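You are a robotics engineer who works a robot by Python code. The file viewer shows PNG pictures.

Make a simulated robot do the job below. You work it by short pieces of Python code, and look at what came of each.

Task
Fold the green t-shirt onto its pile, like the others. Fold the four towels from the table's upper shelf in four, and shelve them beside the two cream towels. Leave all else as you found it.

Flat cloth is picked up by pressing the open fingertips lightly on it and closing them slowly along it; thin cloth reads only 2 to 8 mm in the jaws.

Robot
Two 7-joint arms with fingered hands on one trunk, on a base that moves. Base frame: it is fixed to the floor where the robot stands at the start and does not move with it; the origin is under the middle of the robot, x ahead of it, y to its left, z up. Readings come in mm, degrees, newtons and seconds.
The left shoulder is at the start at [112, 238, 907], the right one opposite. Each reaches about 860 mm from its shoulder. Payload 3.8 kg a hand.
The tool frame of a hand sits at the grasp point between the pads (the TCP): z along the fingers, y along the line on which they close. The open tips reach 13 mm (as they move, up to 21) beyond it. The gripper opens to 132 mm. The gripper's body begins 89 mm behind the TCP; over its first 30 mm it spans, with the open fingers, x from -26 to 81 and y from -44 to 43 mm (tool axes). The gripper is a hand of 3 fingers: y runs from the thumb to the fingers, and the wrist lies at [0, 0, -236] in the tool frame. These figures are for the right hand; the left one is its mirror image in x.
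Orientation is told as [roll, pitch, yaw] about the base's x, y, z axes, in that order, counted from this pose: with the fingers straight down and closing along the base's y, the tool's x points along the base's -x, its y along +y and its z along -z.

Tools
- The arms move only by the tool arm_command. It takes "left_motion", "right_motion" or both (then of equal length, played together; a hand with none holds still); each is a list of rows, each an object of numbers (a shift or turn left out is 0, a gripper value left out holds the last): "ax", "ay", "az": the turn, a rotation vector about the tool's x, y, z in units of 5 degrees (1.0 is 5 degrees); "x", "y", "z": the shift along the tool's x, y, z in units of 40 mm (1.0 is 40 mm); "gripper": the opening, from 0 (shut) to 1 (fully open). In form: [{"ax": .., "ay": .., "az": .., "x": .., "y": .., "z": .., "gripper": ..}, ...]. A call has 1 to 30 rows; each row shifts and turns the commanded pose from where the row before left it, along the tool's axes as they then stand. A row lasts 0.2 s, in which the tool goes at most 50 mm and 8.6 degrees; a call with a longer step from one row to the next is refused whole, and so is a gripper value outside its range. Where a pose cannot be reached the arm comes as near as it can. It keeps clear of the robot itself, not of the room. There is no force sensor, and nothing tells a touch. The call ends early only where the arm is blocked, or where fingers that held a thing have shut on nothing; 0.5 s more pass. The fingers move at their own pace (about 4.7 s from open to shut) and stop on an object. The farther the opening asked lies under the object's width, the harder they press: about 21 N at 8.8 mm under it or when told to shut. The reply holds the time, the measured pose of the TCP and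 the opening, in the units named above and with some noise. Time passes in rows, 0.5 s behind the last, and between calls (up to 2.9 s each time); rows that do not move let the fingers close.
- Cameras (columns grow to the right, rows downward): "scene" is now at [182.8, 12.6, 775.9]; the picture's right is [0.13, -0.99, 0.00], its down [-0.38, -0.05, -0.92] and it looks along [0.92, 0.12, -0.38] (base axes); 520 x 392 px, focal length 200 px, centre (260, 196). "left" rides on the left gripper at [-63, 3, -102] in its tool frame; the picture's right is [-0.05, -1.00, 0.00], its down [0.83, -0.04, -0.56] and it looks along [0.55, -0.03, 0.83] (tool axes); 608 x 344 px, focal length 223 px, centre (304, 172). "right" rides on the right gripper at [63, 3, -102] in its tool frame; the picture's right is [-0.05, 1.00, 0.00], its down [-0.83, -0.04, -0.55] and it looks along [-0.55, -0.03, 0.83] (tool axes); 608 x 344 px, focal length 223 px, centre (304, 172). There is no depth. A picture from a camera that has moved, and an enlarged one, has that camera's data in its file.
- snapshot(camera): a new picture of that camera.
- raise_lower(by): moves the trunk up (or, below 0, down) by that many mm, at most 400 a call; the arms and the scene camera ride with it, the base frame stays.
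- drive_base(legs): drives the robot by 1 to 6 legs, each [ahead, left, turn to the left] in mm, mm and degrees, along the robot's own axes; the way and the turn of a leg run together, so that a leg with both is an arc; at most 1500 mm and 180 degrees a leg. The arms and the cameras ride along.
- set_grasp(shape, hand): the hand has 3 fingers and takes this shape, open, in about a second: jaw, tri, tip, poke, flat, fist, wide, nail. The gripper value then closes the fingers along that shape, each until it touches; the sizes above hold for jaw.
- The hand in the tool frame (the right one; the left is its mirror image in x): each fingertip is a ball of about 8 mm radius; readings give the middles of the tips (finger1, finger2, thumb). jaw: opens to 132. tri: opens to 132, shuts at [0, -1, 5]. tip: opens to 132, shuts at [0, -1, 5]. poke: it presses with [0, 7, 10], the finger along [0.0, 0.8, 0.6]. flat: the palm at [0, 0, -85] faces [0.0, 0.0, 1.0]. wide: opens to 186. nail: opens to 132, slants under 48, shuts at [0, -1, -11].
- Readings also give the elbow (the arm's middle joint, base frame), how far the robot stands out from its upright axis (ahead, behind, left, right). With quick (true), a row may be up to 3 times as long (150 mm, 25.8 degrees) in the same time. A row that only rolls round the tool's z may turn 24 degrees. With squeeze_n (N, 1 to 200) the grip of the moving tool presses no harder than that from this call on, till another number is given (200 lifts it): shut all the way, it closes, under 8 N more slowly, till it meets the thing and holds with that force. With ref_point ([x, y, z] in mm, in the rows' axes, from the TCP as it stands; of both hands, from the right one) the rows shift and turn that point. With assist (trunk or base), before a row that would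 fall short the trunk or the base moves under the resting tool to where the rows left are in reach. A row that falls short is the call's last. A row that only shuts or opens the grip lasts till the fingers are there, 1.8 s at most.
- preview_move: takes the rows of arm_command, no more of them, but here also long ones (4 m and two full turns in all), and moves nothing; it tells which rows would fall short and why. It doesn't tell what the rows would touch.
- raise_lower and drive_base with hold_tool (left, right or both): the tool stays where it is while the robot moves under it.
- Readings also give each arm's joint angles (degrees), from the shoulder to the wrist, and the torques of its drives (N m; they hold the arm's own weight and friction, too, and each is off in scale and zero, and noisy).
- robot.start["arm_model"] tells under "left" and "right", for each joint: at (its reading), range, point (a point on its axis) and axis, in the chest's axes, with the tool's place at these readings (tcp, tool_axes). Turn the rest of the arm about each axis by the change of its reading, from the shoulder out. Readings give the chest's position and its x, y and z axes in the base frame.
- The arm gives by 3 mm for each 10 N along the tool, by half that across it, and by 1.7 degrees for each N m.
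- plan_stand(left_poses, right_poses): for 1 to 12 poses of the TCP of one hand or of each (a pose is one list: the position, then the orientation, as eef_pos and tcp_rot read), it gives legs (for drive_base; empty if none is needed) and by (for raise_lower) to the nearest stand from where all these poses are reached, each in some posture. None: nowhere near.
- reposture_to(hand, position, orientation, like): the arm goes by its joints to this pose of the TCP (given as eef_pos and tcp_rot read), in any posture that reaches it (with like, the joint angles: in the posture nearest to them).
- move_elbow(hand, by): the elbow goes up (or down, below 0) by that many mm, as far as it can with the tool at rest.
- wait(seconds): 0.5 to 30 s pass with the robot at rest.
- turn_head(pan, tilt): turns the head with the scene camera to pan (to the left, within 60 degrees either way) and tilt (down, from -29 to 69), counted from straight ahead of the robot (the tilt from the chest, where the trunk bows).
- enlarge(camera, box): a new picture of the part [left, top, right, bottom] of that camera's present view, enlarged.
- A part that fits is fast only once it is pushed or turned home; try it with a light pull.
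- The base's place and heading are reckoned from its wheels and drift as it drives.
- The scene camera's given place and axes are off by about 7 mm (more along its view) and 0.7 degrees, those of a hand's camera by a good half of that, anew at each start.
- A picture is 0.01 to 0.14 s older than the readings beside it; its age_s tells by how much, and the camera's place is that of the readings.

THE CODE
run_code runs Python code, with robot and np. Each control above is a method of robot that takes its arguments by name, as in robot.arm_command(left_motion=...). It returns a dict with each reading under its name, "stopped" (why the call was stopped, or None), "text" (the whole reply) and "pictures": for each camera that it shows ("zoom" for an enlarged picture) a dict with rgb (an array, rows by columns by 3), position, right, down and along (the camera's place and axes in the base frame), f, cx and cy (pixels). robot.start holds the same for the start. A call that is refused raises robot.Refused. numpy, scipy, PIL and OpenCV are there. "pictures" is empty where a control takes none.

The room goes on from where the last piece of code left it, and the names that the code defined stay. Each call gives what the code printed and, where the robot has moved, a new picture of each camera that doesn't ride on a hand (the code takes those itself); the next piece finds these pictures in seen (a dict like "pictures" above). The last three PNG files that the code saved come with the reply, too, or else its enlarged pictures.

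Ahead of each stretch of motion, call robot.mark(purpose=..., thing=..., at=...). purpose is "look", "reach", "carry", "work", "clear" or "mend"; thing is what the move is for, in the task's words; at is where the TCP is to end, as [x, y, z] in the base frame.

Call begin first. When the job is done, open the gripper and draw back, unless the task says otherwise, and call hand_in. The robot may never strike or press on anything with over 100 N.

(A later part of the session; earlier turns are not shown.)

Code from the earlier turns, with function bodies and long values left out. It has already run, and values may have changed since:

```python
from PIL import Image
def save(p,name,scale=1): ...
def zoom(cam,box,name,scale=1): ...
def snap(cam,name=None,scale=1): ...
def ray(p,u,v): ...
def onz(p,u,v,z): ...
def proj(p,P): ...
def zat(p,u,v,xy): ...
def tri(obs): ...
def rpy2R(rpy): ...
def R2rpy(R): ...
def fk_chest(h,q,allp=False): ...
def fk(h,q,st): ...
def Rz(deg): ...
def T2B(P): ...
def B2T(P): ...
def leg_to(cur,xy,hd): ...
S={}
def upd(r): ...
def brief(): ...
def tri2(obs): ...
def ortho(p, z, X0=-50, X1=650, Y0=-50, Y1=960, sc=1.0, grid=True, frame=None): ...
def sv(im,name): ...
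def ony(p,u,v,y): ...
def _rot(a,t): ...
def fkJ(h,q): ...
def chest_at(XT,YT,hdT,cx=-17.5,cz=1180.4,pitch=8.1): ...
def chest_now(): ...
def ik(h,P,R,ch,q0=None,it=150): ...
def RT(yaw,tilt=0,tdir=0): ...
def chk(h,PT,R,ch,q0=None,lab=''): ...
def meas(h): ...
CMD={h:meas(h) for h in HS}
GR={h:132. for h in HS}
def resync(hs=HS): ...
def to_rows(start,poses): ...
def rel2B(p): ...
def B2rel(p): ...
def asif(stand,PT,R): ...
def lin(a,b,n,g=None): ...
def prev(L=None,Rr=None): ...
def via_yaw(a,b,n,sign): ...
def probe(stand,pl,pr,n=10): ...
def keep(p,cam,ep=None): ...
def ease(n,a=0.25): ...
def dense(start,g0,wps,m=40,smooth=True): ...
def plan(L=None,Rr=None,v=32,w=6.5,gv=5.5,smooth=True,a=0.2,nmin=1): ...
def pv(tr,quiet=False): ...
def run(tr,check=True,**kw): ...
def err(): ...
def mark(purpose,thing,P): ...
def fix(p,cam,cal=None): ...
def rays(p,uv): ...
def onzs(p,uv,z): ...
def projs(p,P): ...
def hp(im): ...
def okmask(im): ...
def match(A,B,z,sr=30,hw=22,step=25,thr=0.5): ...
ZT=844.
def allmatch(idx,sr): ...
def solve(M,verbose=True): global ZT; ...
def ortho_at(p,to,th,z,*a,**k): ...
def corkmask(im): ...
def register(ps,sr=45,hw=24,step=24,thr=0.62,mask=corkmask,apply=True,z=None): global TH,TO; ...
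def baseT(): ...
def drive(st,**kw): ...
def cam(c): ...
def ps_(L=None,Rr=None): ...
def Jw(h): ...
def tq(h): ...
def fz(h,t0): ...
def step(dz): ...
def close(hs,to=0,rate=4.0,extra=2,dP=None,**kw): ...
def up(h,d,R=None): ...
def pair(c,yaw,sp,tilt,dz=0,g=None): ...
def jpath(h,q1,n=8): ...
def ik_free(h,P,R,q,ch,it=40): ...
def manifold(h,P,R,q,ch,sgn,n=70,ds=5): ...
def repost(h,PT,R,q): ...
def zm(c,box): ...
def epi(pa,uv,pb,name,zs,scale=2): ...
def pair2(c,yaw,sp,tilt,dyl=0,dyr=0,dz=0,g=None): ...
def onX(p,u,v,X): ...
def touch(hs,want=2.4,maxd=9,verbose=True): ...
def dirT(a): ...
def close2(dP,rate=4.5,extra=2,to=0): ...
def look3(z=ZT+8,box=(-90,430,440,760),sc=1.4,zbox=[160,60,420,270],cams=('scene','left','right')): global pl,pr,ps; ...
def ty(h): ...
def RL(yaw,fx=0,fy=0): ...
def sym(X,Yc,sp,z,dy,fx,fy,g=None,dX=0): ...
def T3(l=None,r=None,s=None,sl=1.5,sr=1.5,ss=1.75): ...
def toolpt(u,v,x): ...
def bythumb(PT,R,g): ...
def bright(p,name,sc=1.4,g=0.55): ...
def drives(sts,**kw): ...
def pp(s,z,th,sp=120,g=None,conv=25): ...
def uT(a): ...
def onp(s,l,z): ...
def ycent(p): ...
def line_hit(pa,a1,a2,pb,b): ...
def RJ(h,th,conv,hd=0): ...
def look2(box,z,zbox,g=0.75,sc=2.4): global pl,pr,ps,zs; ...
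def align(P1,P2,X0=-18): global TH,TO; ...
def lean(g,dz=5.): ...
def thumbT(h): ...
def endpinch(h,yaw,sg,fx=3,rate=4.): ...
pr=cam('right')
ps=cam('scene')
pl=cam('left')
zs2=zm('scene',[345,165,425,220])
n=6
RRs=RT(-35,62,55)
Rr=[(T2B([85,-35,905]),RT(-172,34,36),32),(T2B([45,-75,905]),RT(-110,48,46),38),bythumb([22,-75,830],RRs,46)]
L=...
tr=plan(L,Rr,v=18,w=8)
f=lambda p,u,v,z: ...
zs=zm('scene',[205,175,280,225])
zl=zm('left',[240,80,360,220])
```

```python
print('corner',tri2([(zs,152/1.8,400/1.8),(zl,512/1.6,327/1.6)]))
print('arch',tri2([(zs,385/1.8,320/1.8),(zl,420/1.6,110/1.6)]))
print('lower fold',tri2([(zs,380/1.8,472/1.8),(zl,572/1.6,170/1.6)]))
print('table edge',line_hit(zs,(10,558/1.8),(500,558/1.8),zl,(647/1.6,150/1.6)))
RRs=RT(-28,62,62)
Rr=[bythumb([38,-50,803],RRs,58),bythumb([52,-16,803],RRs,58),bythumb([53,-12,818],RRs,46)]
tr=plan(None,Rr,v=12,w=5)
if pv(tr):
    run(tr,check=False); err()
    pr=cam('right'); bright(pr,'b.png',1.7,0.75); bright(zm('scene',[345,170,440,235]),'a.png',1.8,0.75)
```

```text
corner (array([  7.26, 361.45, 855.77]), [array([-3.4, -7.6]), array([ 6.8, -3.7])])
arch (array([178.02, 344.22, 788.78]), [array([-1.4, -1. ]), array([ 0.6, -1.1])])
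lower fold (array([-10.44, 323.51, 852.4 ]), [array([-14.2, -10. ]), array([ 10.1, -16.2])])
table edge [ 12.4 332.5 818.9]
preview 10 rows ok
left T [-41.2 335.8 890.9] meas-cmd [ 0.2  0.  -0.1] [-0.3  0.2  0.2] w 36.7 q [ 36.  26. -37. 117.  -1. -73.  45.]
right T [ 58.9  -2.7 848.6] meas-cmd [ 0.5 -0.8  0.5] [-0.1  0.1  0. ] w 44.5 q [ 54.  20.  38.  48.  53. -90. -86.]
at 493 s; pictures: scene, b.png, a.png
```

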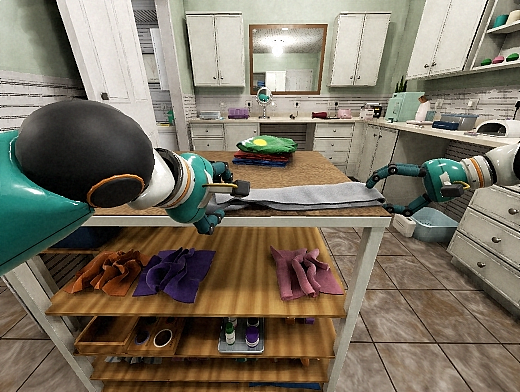

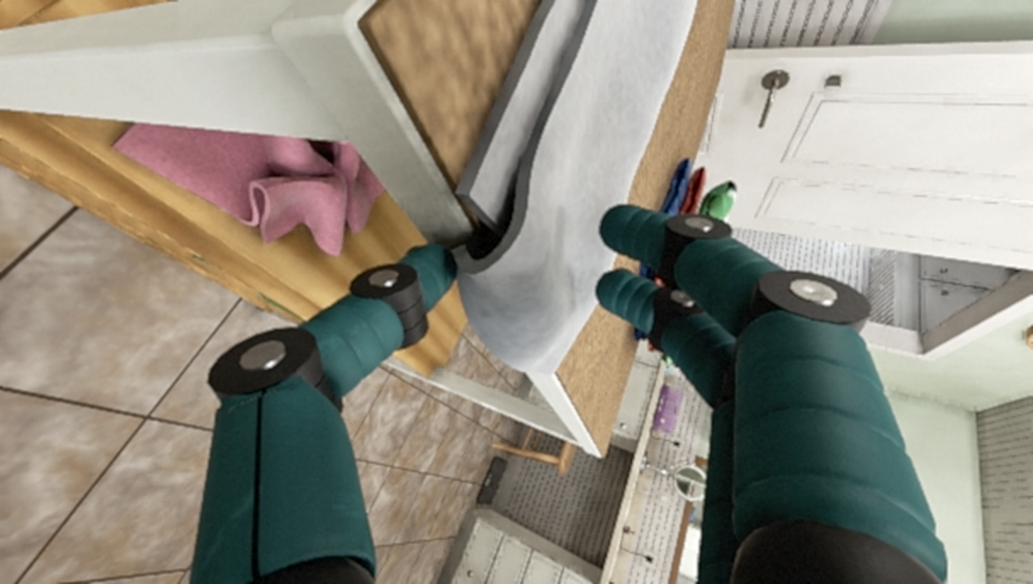

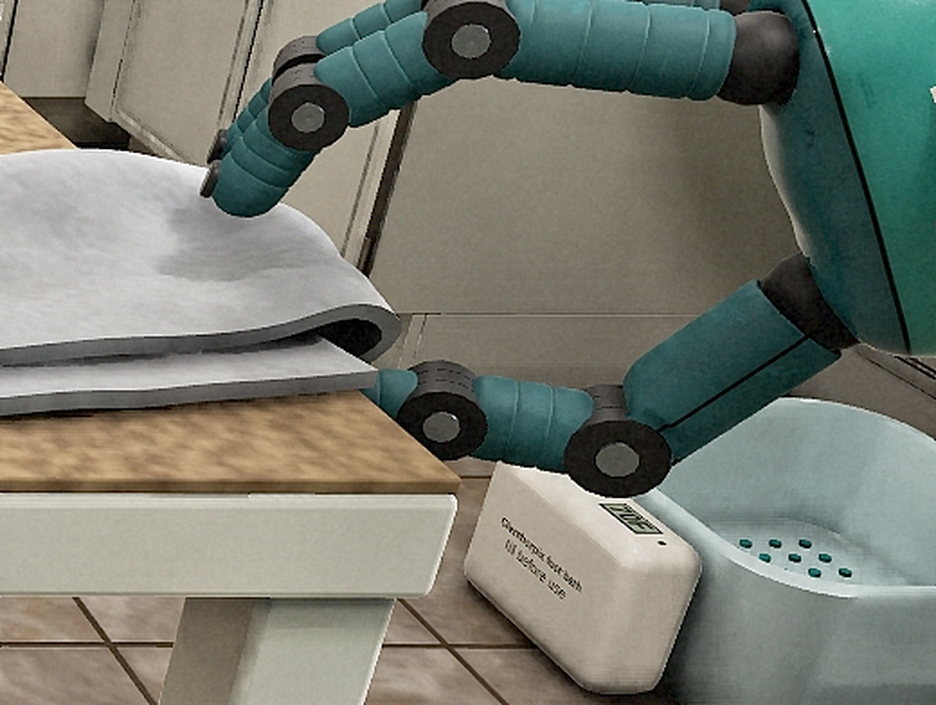

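```python
Rr=[bythumb([53,-18,806],RRs,58),bythumb([53,-17,790],RRs,74)]
run(plan(None,Rr,v=10,w=5))
pr=cam('right'); bright(pr,'c.png',1.5,0.75)
Rr=[bythumb([53,-1,789],RRs,74),bythumb([53,-8,800],RRs,64),bythumb([53,-14,812],RRs,54),bythumb([53,-13,822],RRs,44)]
run(plan(None,Rr,v=8,w=5)); err()
pr=cam('right'); bright(pr,'b.png',1.7,0.75); bright(zm('scene',[345,170,440,235]),'a.png',1.8,0.75)
```

```text
left T [-41.2 335.9 890.8] meas-cmd [ 0.1  0.1 -0.2] [-0.3  0.2  0.2] w 36.7 q [ 36.  26. -37. 117.  -1. -73.  45.]
right T [ 58.3  -3.9 852.2] meas-cmd [ 0.1 -0.7  1. ] [-0.1  0.1 -0.1] w 44.9 q [ 54.  20.  38.  48.  54. -90. -86.]
at 497 s; pictures: scene, c.png, b.png, a.png
```

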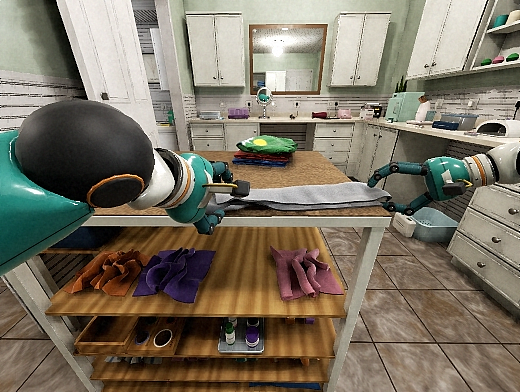

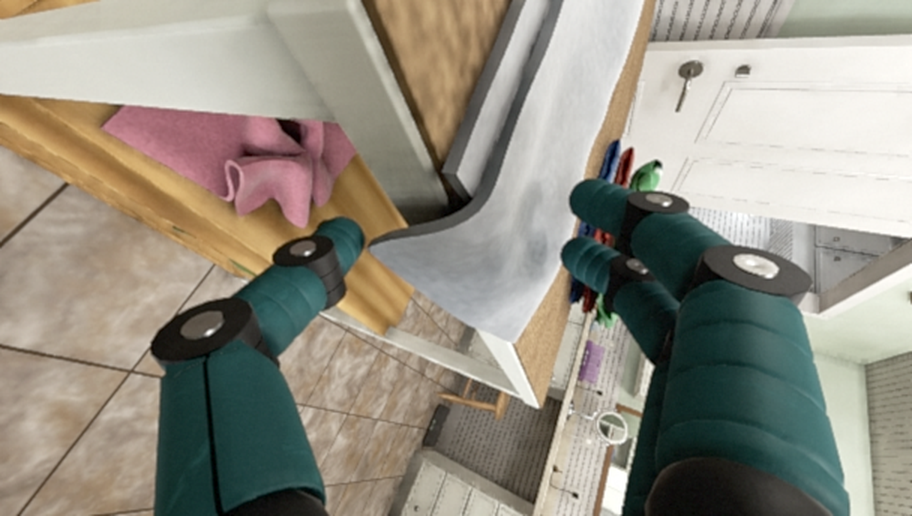

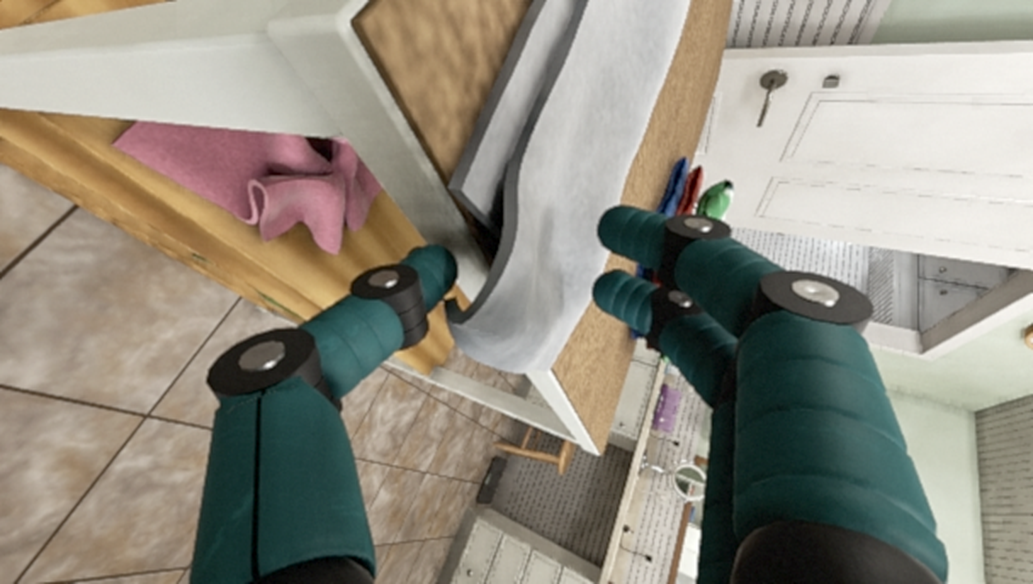

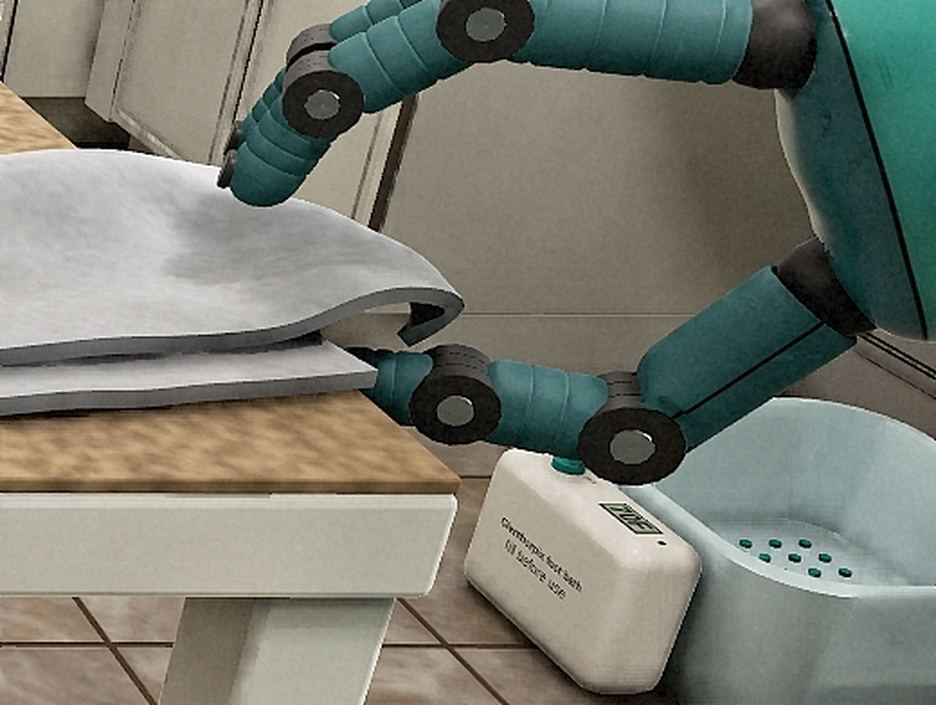

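```python
zs=zm('scene',[365,185,415,222]); zr=zm('right',[230,110,330,230]); bright(zs,'a.png',1.7,0.7); bright(zr,'b.png',1.6,0.7)
print(thumbT('right'))
```

```text
[ 53. -13. 822.]
at 497 s; pictures: a.png, b.png
```

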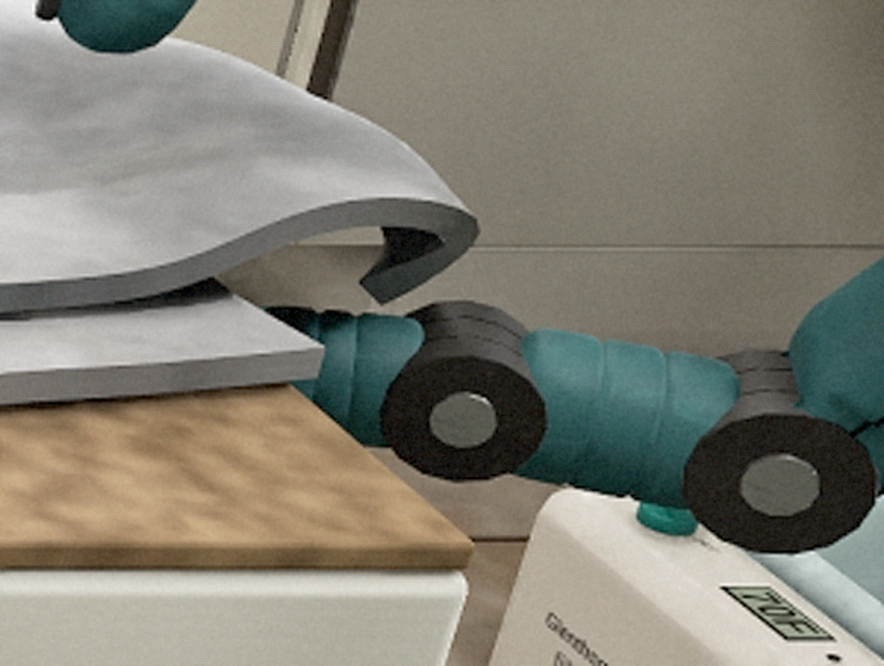

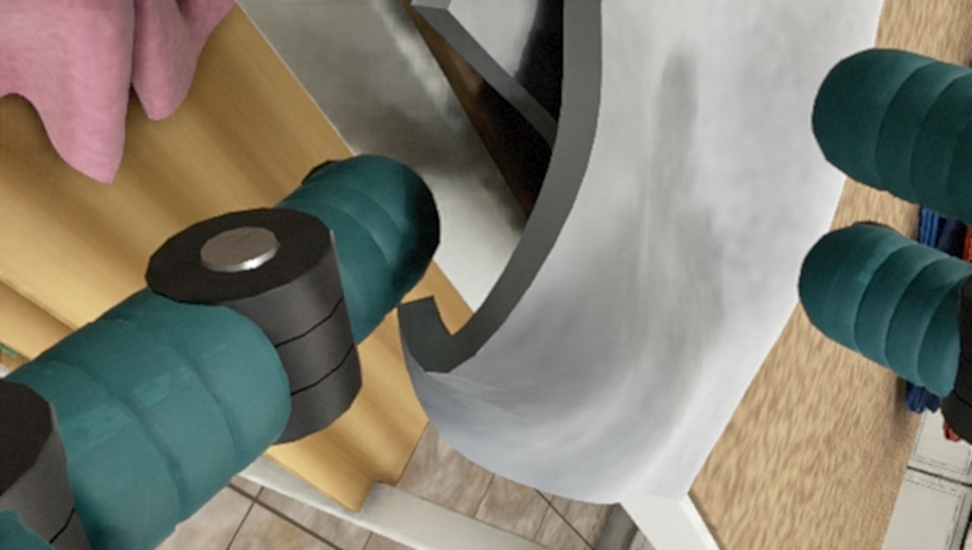

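```python
print('tip',tri2([(zs,382/1.7,303/1.7),(zr,400/1.6,305/1.6)]))
print('apex',tri2([(zs,478/1.7,225/1.7),(zr,432/1.6,372/1.6)]))
print('lower corner',tri2([(zs,322/1.7,347/1.7),(zr,447/1.6,5/1.6)]))
for b in [(598,120),(565,225),(510,300)]: print('near edge',line_hit(zs,(100/1.7,272/1.7),(300/1.7,212/1.7),zr,(b[0]/1.6,b[1]/1.6)))
print('knuckle pin',tri2([(zs,462/1.7,418/1.7),(zr,240/1.6,248/1.6)]))
P,R=meas('right'); print('pin told',np.round(B2T(P+R@np.array([9,-35,-21.]))))
```

```text
tip (array([ 42.42, -26.02, 840.11]), [array([ 3.9, 12.8]), array([16.7,  4.8])])
apex (array([ 38.52, -33.15, 851.87]), [array([ 4.6, 19. ]), array([26.4,  8. ])])
lower corner (array([ 19.38,  -4.28, 845.32]), [array([ 4.6, 13.2]), array([18.7,  6.2])])
near edge [ 52.5   9.1 842.1]
near edge [ 63.1  -1.1 838.3]
near edge [ 92.2  -1.8 818.1]
knuckle pin (array([ 26.98, -30.34, 831.61]), [array([ 6.4, 11.9]), array([18.9,  3.7])])
pin told [ 34. -31. 831.]
at 497 s; pictures: none, as the robot has not moved
```

```python
Rr=[bythumb([58,-13,816],RRs,48),bythumb([68,-12,818],RRs,46),bythumb([69,-12,827],RRs,36)]
run(plan(None,Rr,v=7,w=5))
pr=cam('right'); bright(pr,'c.png',1.5,0.75)
close2({'right':-ty('right')*15},rate=4); err(); print(S['right_fingertips'])
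pr=cam('right'); bright(pr,'b.png',1.7,0.75); bright(zm('scene',[355,175,425,228]),'a.png',1.7,0.75)
```

```text
left T [-41.5 335.9 890.5] meas-cmd [-0.2  0.2 -0.5] [-0.3  0.2  0.2] w 36.7 q [ 36.  26. -37. 117.  -1. -73.  45.]
right T [ 70.  -10.4 840.7] meas-cmd [-0.  -0.3  1.2] [0. 0. 0.] w 7.8 q [ 57.  23.  38.  37.  54. -87. -91.]
[[12.1, 9.5, 3.9], [-12.1, 9.1, 3.6], [-0.5, -4.5, 0.8]]
at 501 s; pictures: scene, c.png, b.png, a.png
```

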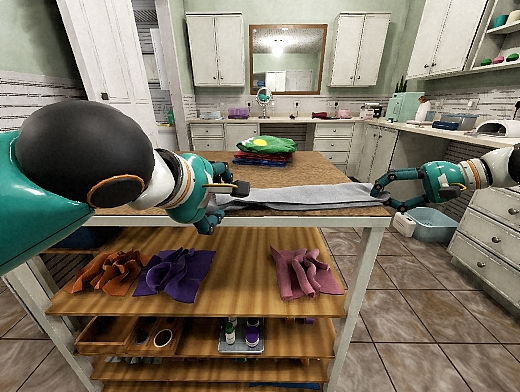

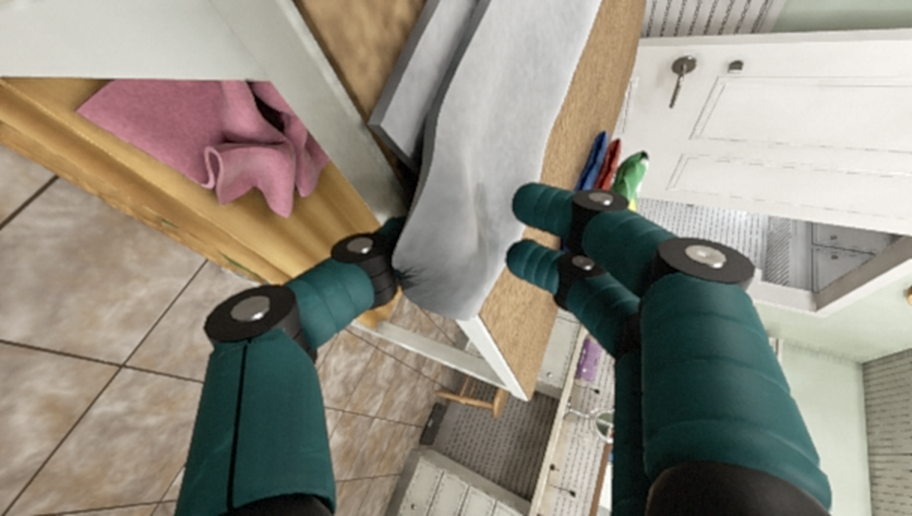

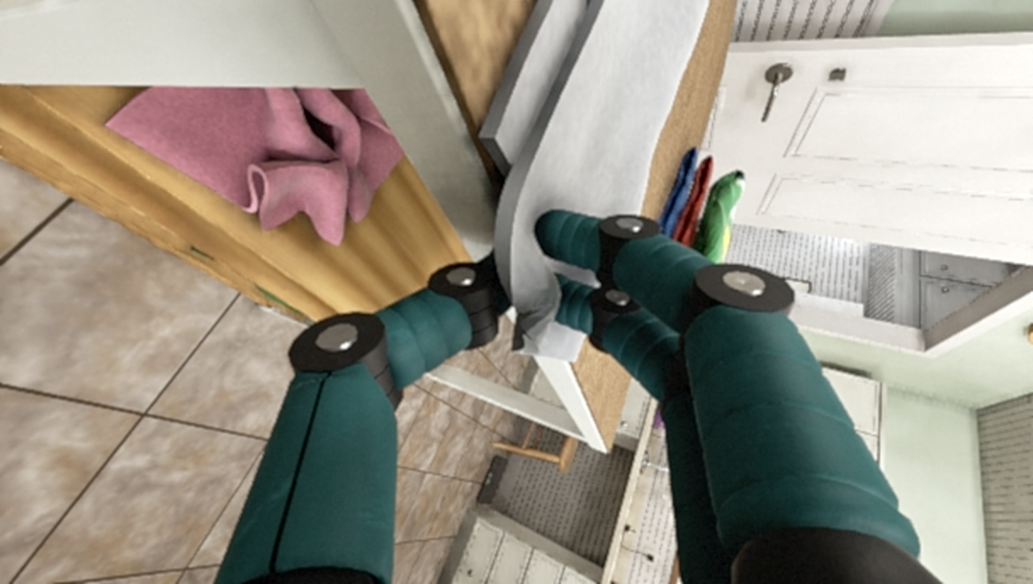

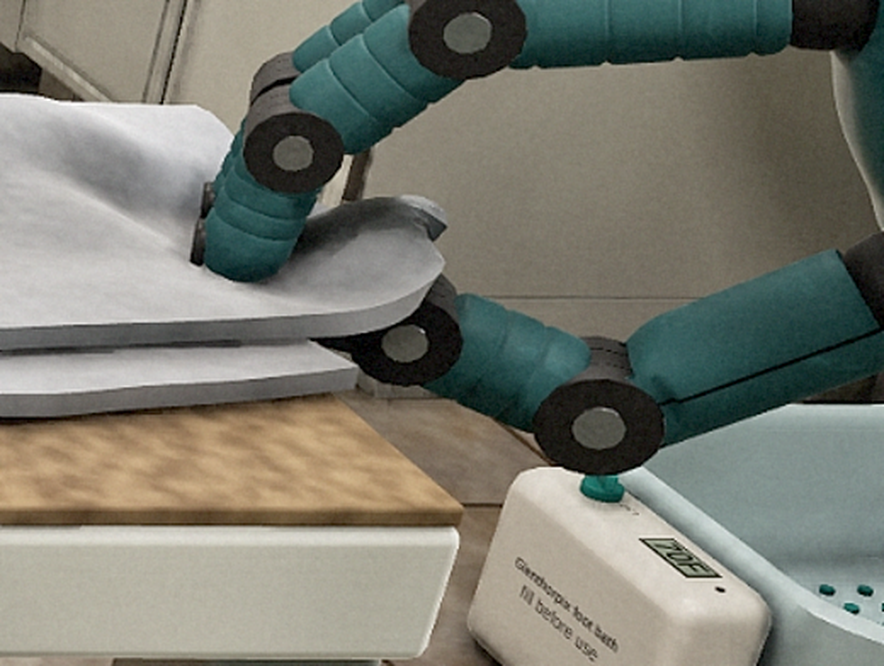

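```python
zl=zm('left',[240,80,360,220])
for X in (-5,2,10): print(X,'arch under',np.round(onX(zl,443/1.6,115/1.6,X)),'corner',np.round(onX(zl,520/1.6,325/1.6,X)),'lower top',np.round(onX(zl,530/1.6,130/1.6,X)),'lower front',np.round(onX(zl,572/1.6,170/1.6,X)))
print('table edge',[np.round(onX(zl,647/1.6,150/1.6,X)) for X in (-22,-14)])
bright(zl,'b.png',1.6,0.8)
```

```text
-5 arch under [ -5. 316. 877.] corner [ -5. 357. 864.] lower top [ -5. 321. 861.] lower front [ -5. 329. 852.]
2 arch under [  2. 318. 874.] corner [  2. 360. 860.] lower top [  2. 322. 856.] lower front [  2. 331. 847.]
10 arch under [ 10. 319. 869.] corner [ 10. 364. 855.] lower top [ 10. 324. 851.] lower front [ 10. 333. 841.]
table edge [array([-22., 324., 849.]), array([-14., 326., 842.])]
at 501 s; pictures: b.png
```

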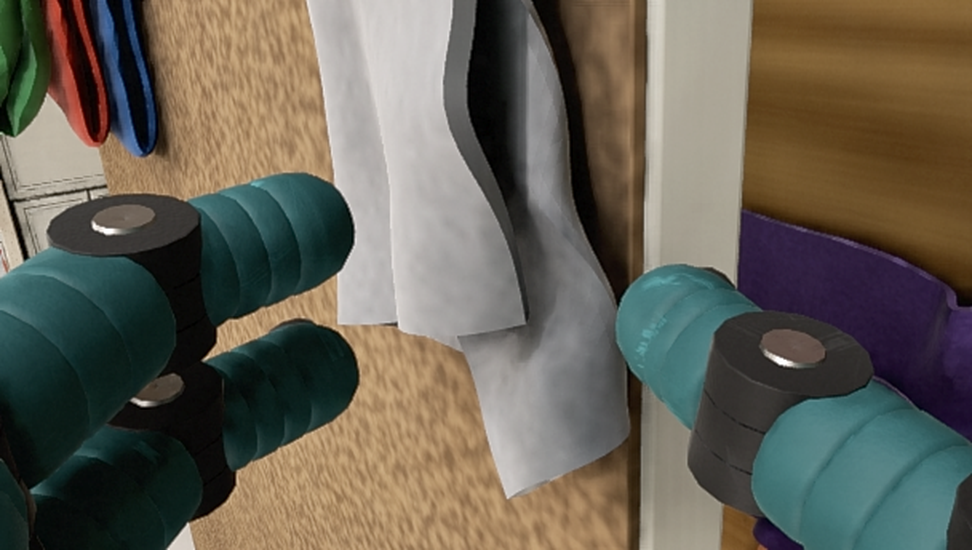

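```python
import inspect
look2((-80,160,-60,440),850,[130,120,400,300],sc=1.6)
print(baseT()); meas() if callable(meas) and len(inspect.signature(meas).parameters)==0 else None
for h in ('left','right'): print(h,B2T(S[h+'_eef_pos']),B2T(CMD[h][0]),GR[h])
print(S.keys())
```

```text
[-583.37  259.45    0.12]
left [-41.5  335.91 890.5 ] [-41.32 335.73 891.02] 36.0
right [ 69.96 -10.44 840.7 ] [ 69.99 -10.14 839.47] 0.0
dict_keys(['stopped', 't', 'left_eef_pos', 'left_tcp_rot', 'left_grip_width', 'left_shape', 'left_fingertips', 'left_joint angles', 'left_joint torques', 'left_elbow', 'right_eef_pos', 'right_tcp_rot', 'right_grip_width', 'right_shape', 'right_fingertips', 'right_joint angles', 'right_joint torques', 'right_elbow', 'trunk travel left (down, up)', 'robot x, y, heading', 'stands out', 'chest position', 'chest axes', 'head pan, tilt', 'cut short', "left joints allow a turn about the tool's z of", "right joints allow a turn about the tool's z of", 'stopped in leg 1', 'stopped in row 22 (left hand)', 'right hand out of reach, approached as far as the arm can'])
at 501 s; pictures: b.png, c.png
```

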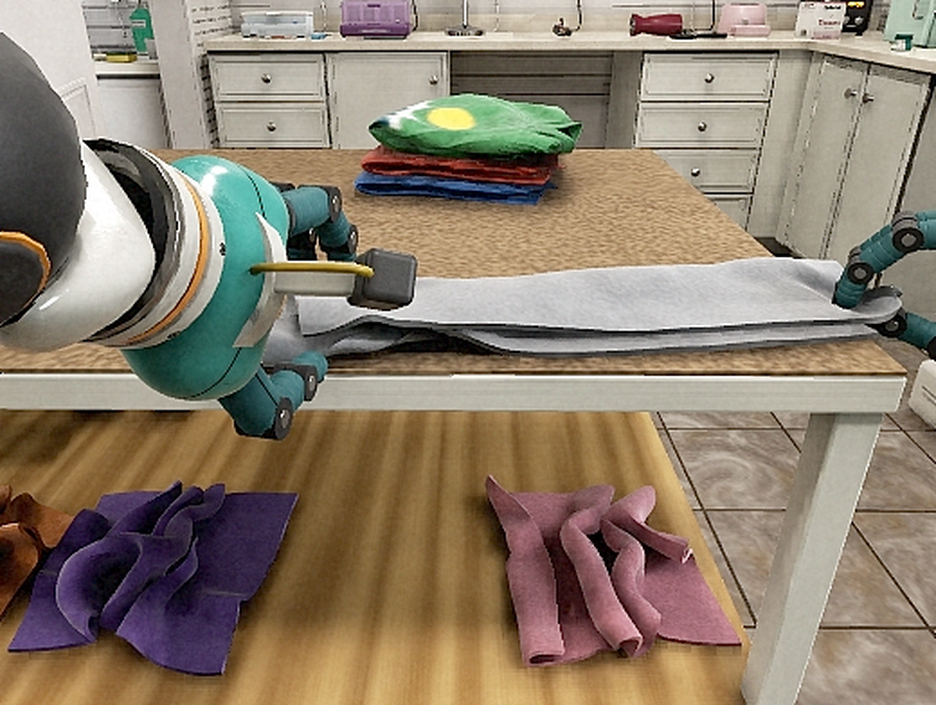

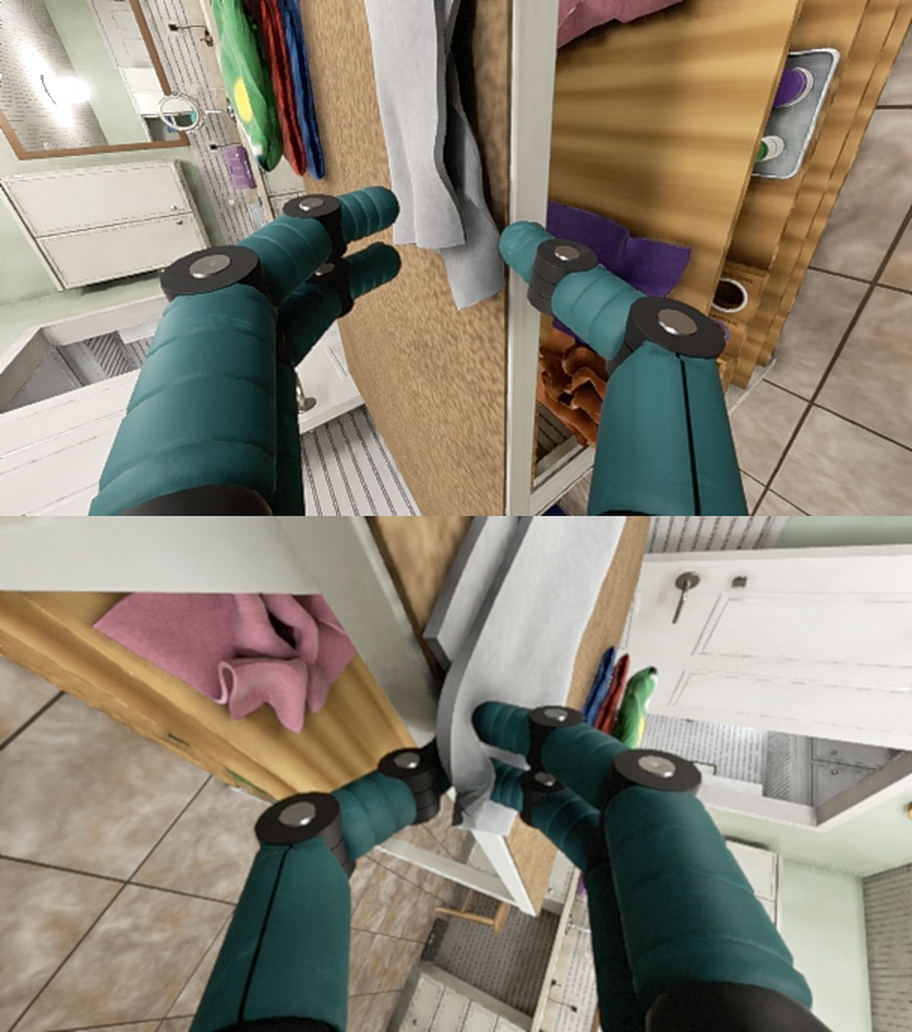

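```python
zl=zm('left',[220,40,400,220]); bright(zl,'a.png',2.2,0.8)
zs=zm('scene',[195,195,285,235]); bright(zs,'b.png',1.8,0.8)
print(zl['rgb'].shape,zs['rgb'].shape)
print(B2T(zl['position']),B2T(zs['position']))
print([np.round(B2T(np.array(x))) for x in S['left_fingertips']] , S['left_fingertips'])
```

```text
(344, 608, 3) (392, 520, 3)
[-133.53  294.13  946.63] [-375.79  266.4  1048.91]
[array([-835., -227.,    5.]), array([-811., -223.,    5.]), array([-814., -278.,    4.])] [[-12.0, 26.4, 5.0], [12.2, 26.0, 5.2], [-0.1, -27.3, 3.9]]
at 501 s; pictures: a.png, b.png
```

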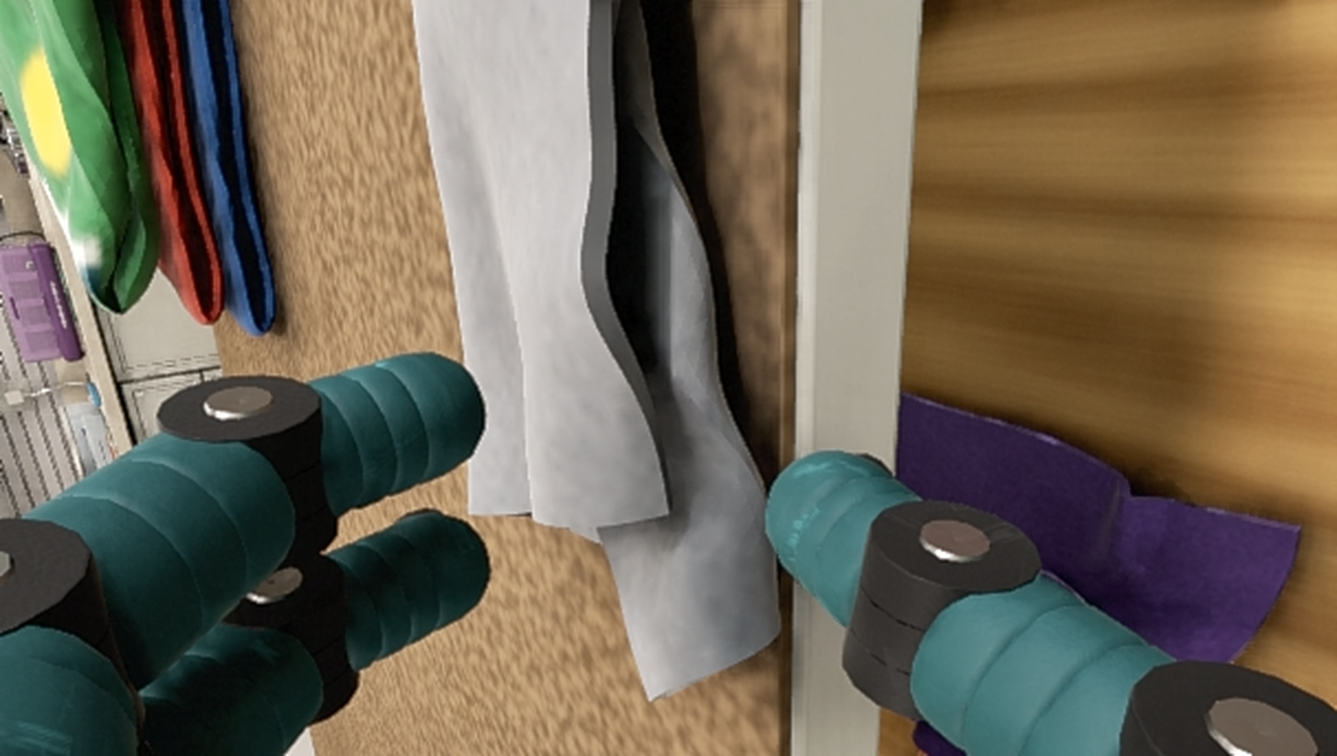

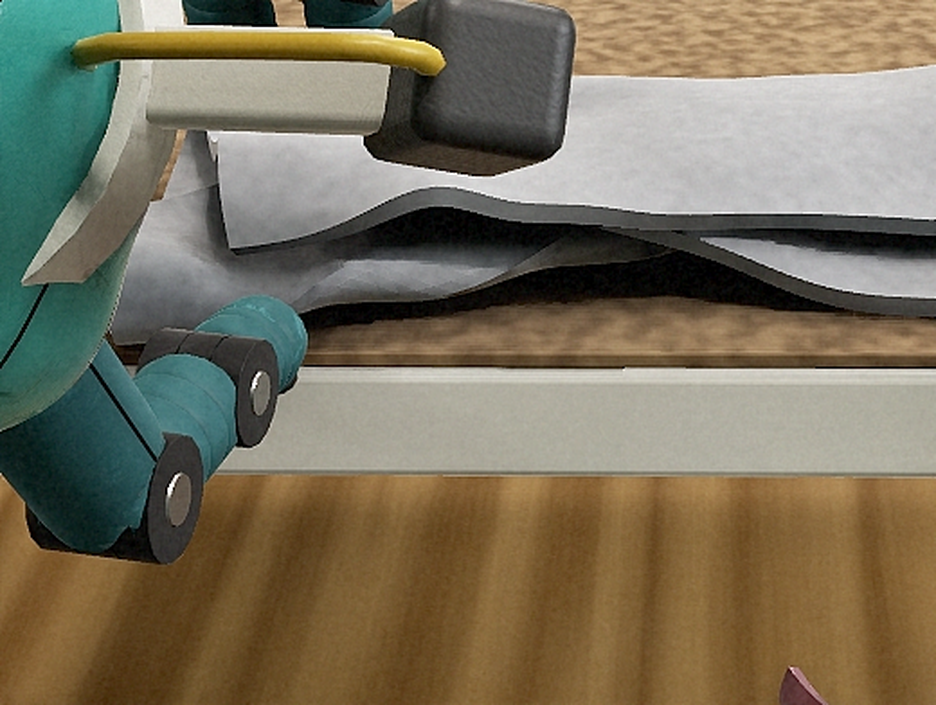

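```python
R1=RJ('left',54,12); R2=RJ('left',46,12)
w=[bythumb([-16,329,863.5],R1,36),bythumb([16,329,862],R2,36)]
mark('mend','grey towel',w[-1][0])
run(plan(L=w,v=12))
err()
zl=zm('left',[220,40,400,220]); bright(zl,'a.png',2.0,0.8)
zs=zm('scene',[195,185,285,235]); bright(zs,'b.png',1.8,0.8)
```

```text
left T [ 31.1 326.  884.2] meas-cmd [-0.4  0.3 -0. ] [-0.1 -0.1 -0.1] w 36.7 q [ 51.  23. -34.  96.  15. -76.  38.]
right T [ 69.9 -10.6 841.3] meas-cmd [-0.1 -0.4  1.8] [0. 0. 0.] w 7.5 q [ 57.  23.  38.  38.  54. -87. -91.]
at 504 s; pictures: scene, a.png, b.png
```

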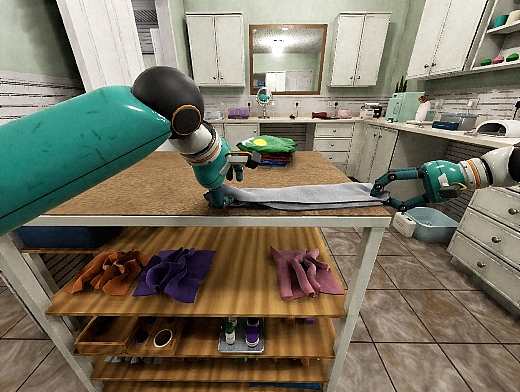

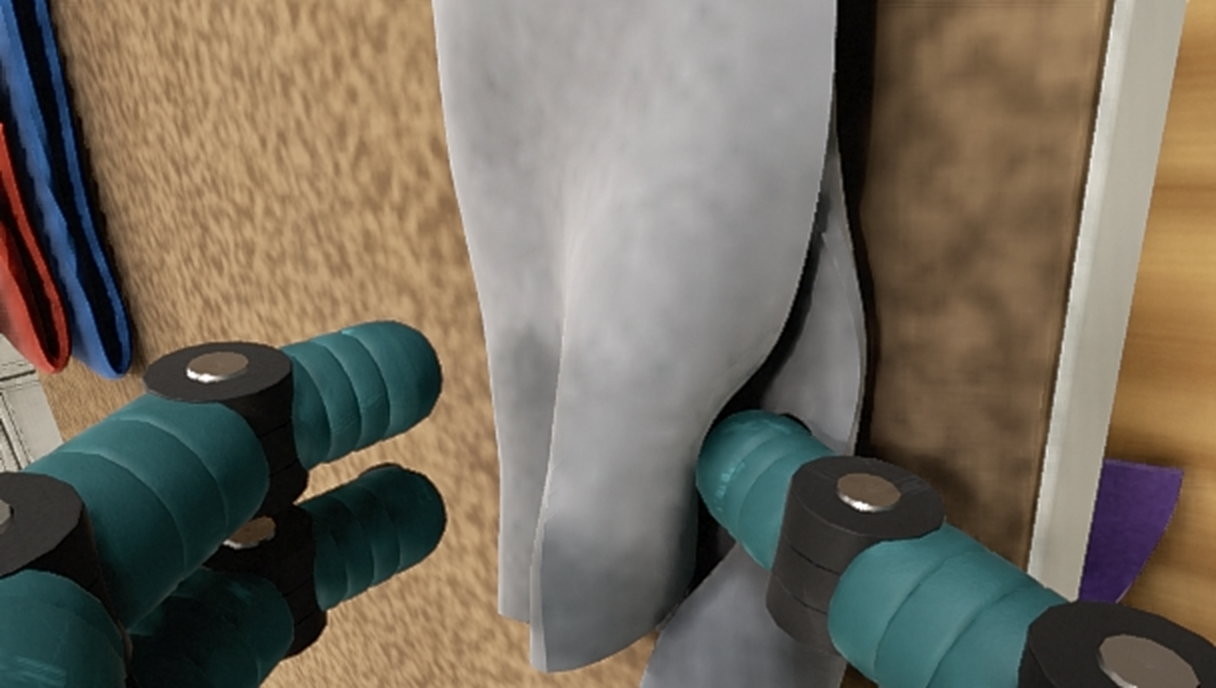

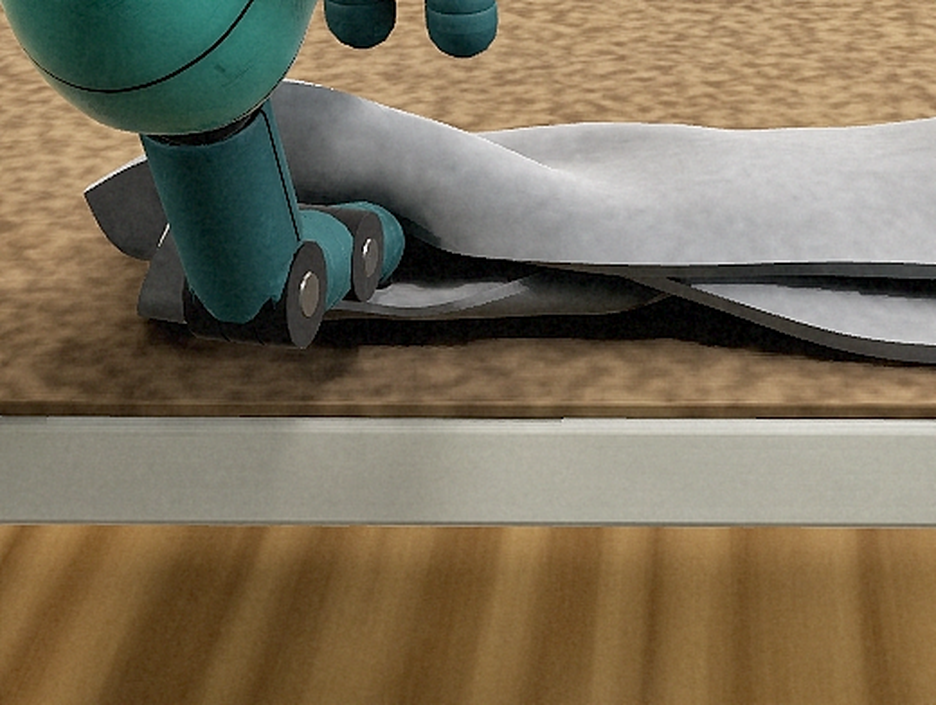

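```python
R2=RJ('left',14,12)
w=[bythumb([17,332,863],R2,38)]
run(plan(L=w,v=14))
zl=zm('left',[200,60,420,260]); bright(zl,'a.png',1.6,0.8)
zs=zm('scene',[195,175,285,225]); bright(zs,'b.png',1.8,0.8)
err()
```

```text
left T [ 42.6 326.7 873.5] meas-cmd [-0.1  0.1 -0.2] [-0.2 -0.1 -0.2] w 38.1 q [ 71.  16. -30.  62.  37. -94.  25.]
right T [ 69.9 -10.5 841.2] meas-cmd [-0.1 -0.3  1.7] [0. 0. 0.] w 7.1 q [ 57.  23.  38.  38.  54. -87. -91.]
at 506 s; pictures: scene, a.png, b.png
```

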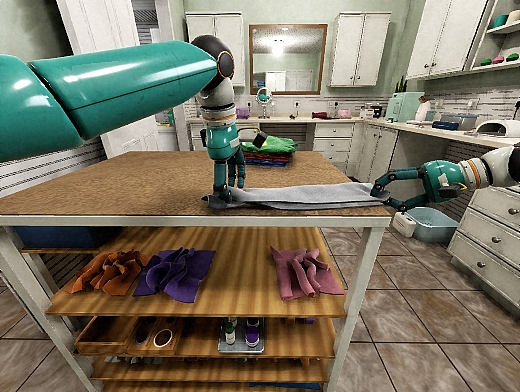

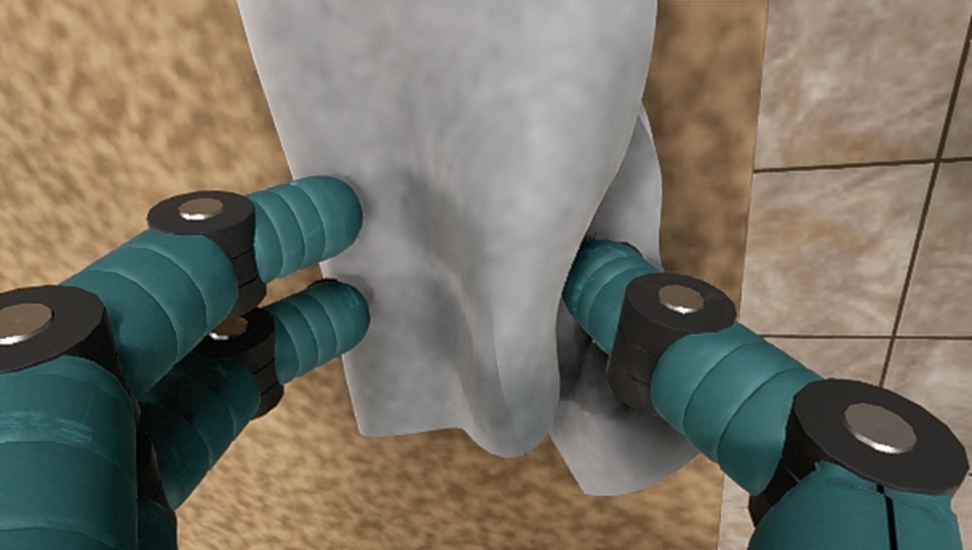

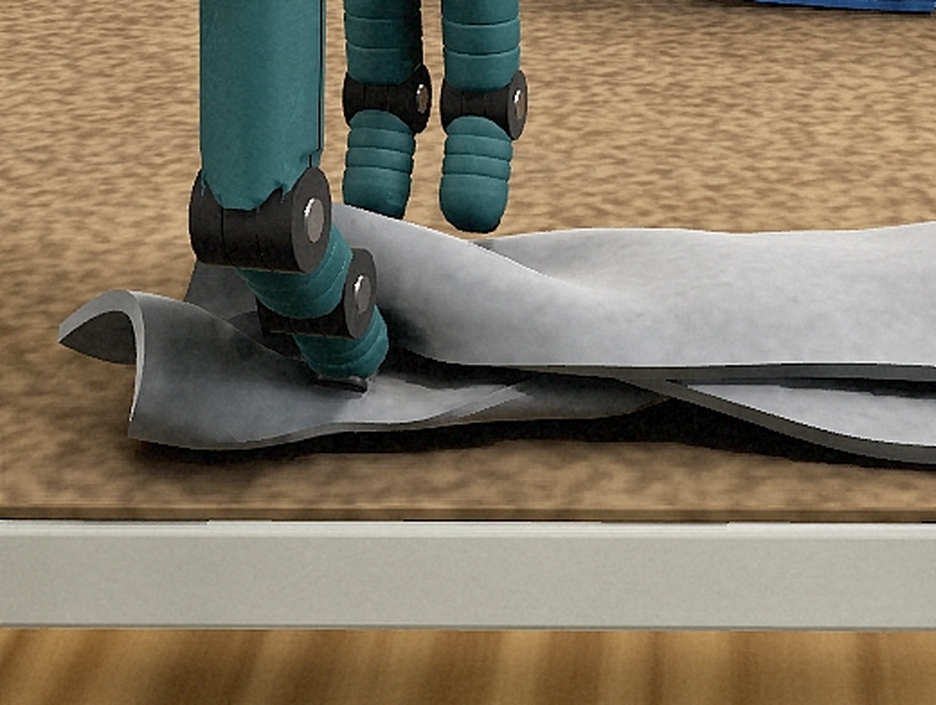

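```python
seq=[]
n=9
for i in range(n+2):
    f=min(1,(i+1)/n); g=38*(1-f); ge=max(g,8)
    ln=14-(14-5)*min(1,(i+1)/3)
    P,R,_=bythumb(np.array([17+7*f,332+5*min(1,(i+1)/3),863-2*min(1,(i+1)/3)]),RJ('left',ln,12),ge); seq.append((P,R,g))
run({'left':seq},check=False)
err(); print(S['left_fingertips'])
zl=zm('left',[200,60,420,260]); bright(zl,'a.png',1.6,0.8)
zs=zm('scene',[195,175,285,225]); bright(zs,'b.png',1.8,0.8)
```

```text
left T [ 36.3 335.  866.3] meas-cmd [-0.1  0.6  0.2] [-0.2 -0.2  0. ] w 11.9 q [ 76.  14. -29.  49.  40. -96.  21.]
right T [ 70.  -10.5 841.3] meas-cmd [-0.  -0.4  1.8] [0. 0. 0.] w 7.1 q [ 57.  23.  38.  38.  54. -87. -91.]
[[-12.2, 10.9, 4.2], [12.0, 11.5, 3.6], [0.2, -8.8, 0.4]]
at 508 s; pictures: scene, a.png, b.png
```

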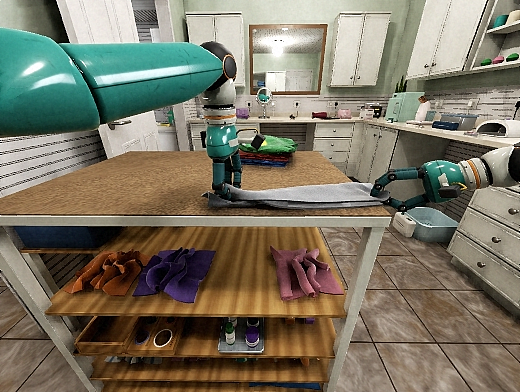

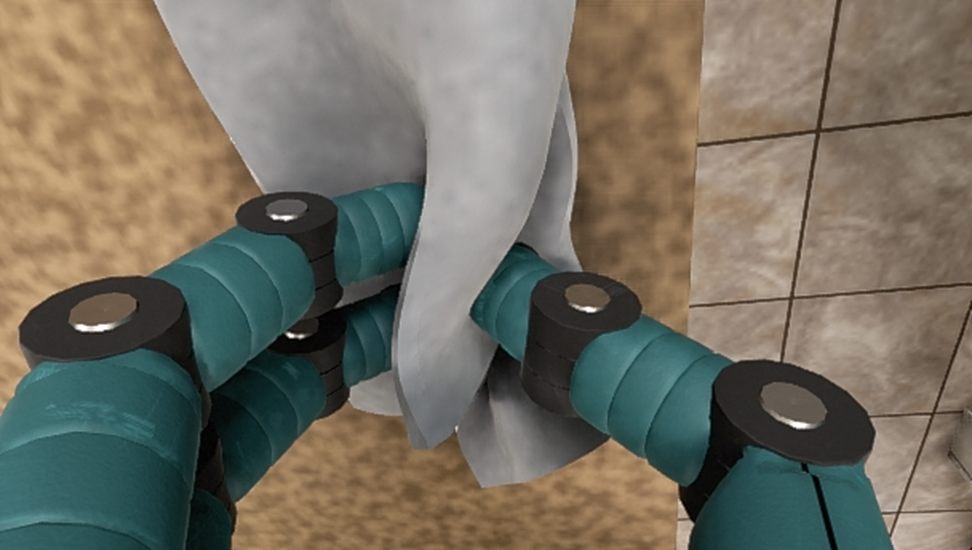

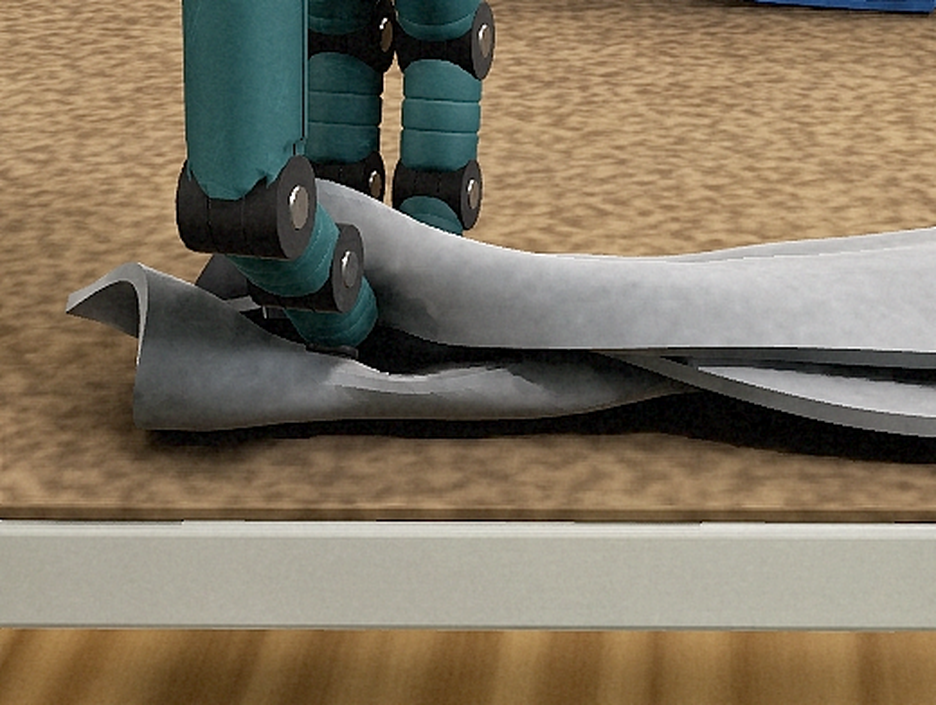

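```python
L=[(T2B([15,336,925]),RJ('left',16,12),None),(T2B([-95,337,1040]),RJ('left',35,12),None)]
Rr=[(T2B([42,-10,910]),RT(-32,60,58),None),(T2B([-95,-10,1040]),RT(-42,55,48),None)]
mark('mend','grey towel',L[-1][0])
run(plan(L,Rr,v=28))
err()
ps=cam('scene'); zs=zm('scene',[130,80,430,306]); bright(zs,'b.png',1.8,0.8)
pl=cam('left'); pr=cam('right')
im=Image.fromarray(np.vstack([pl['rgb'],pr['rgb']]).astype('uint8')); im.resize((im.width*3//2,im.height*3//2),Image.LANCZOS).save('c.png')
```

```text
left T [ -95.2  338.4 1039.7] meas-cmd [-0.2  1.4 -0.3] [-0.1 -0.1  0. ] w 9.9 q [  71.   39.  -37.  123.   50. -107.   62.]
right T [ -94.8  -10.3 1039.9] meas-cmd [ 0.2 -0.3 -0.1] [-0.1 -0.2  0. ] w 5.1 q [ 32.  36.  24. 117.  73. -97. -22.]
at 512 s; pictures: scene, b.png, c.png
```

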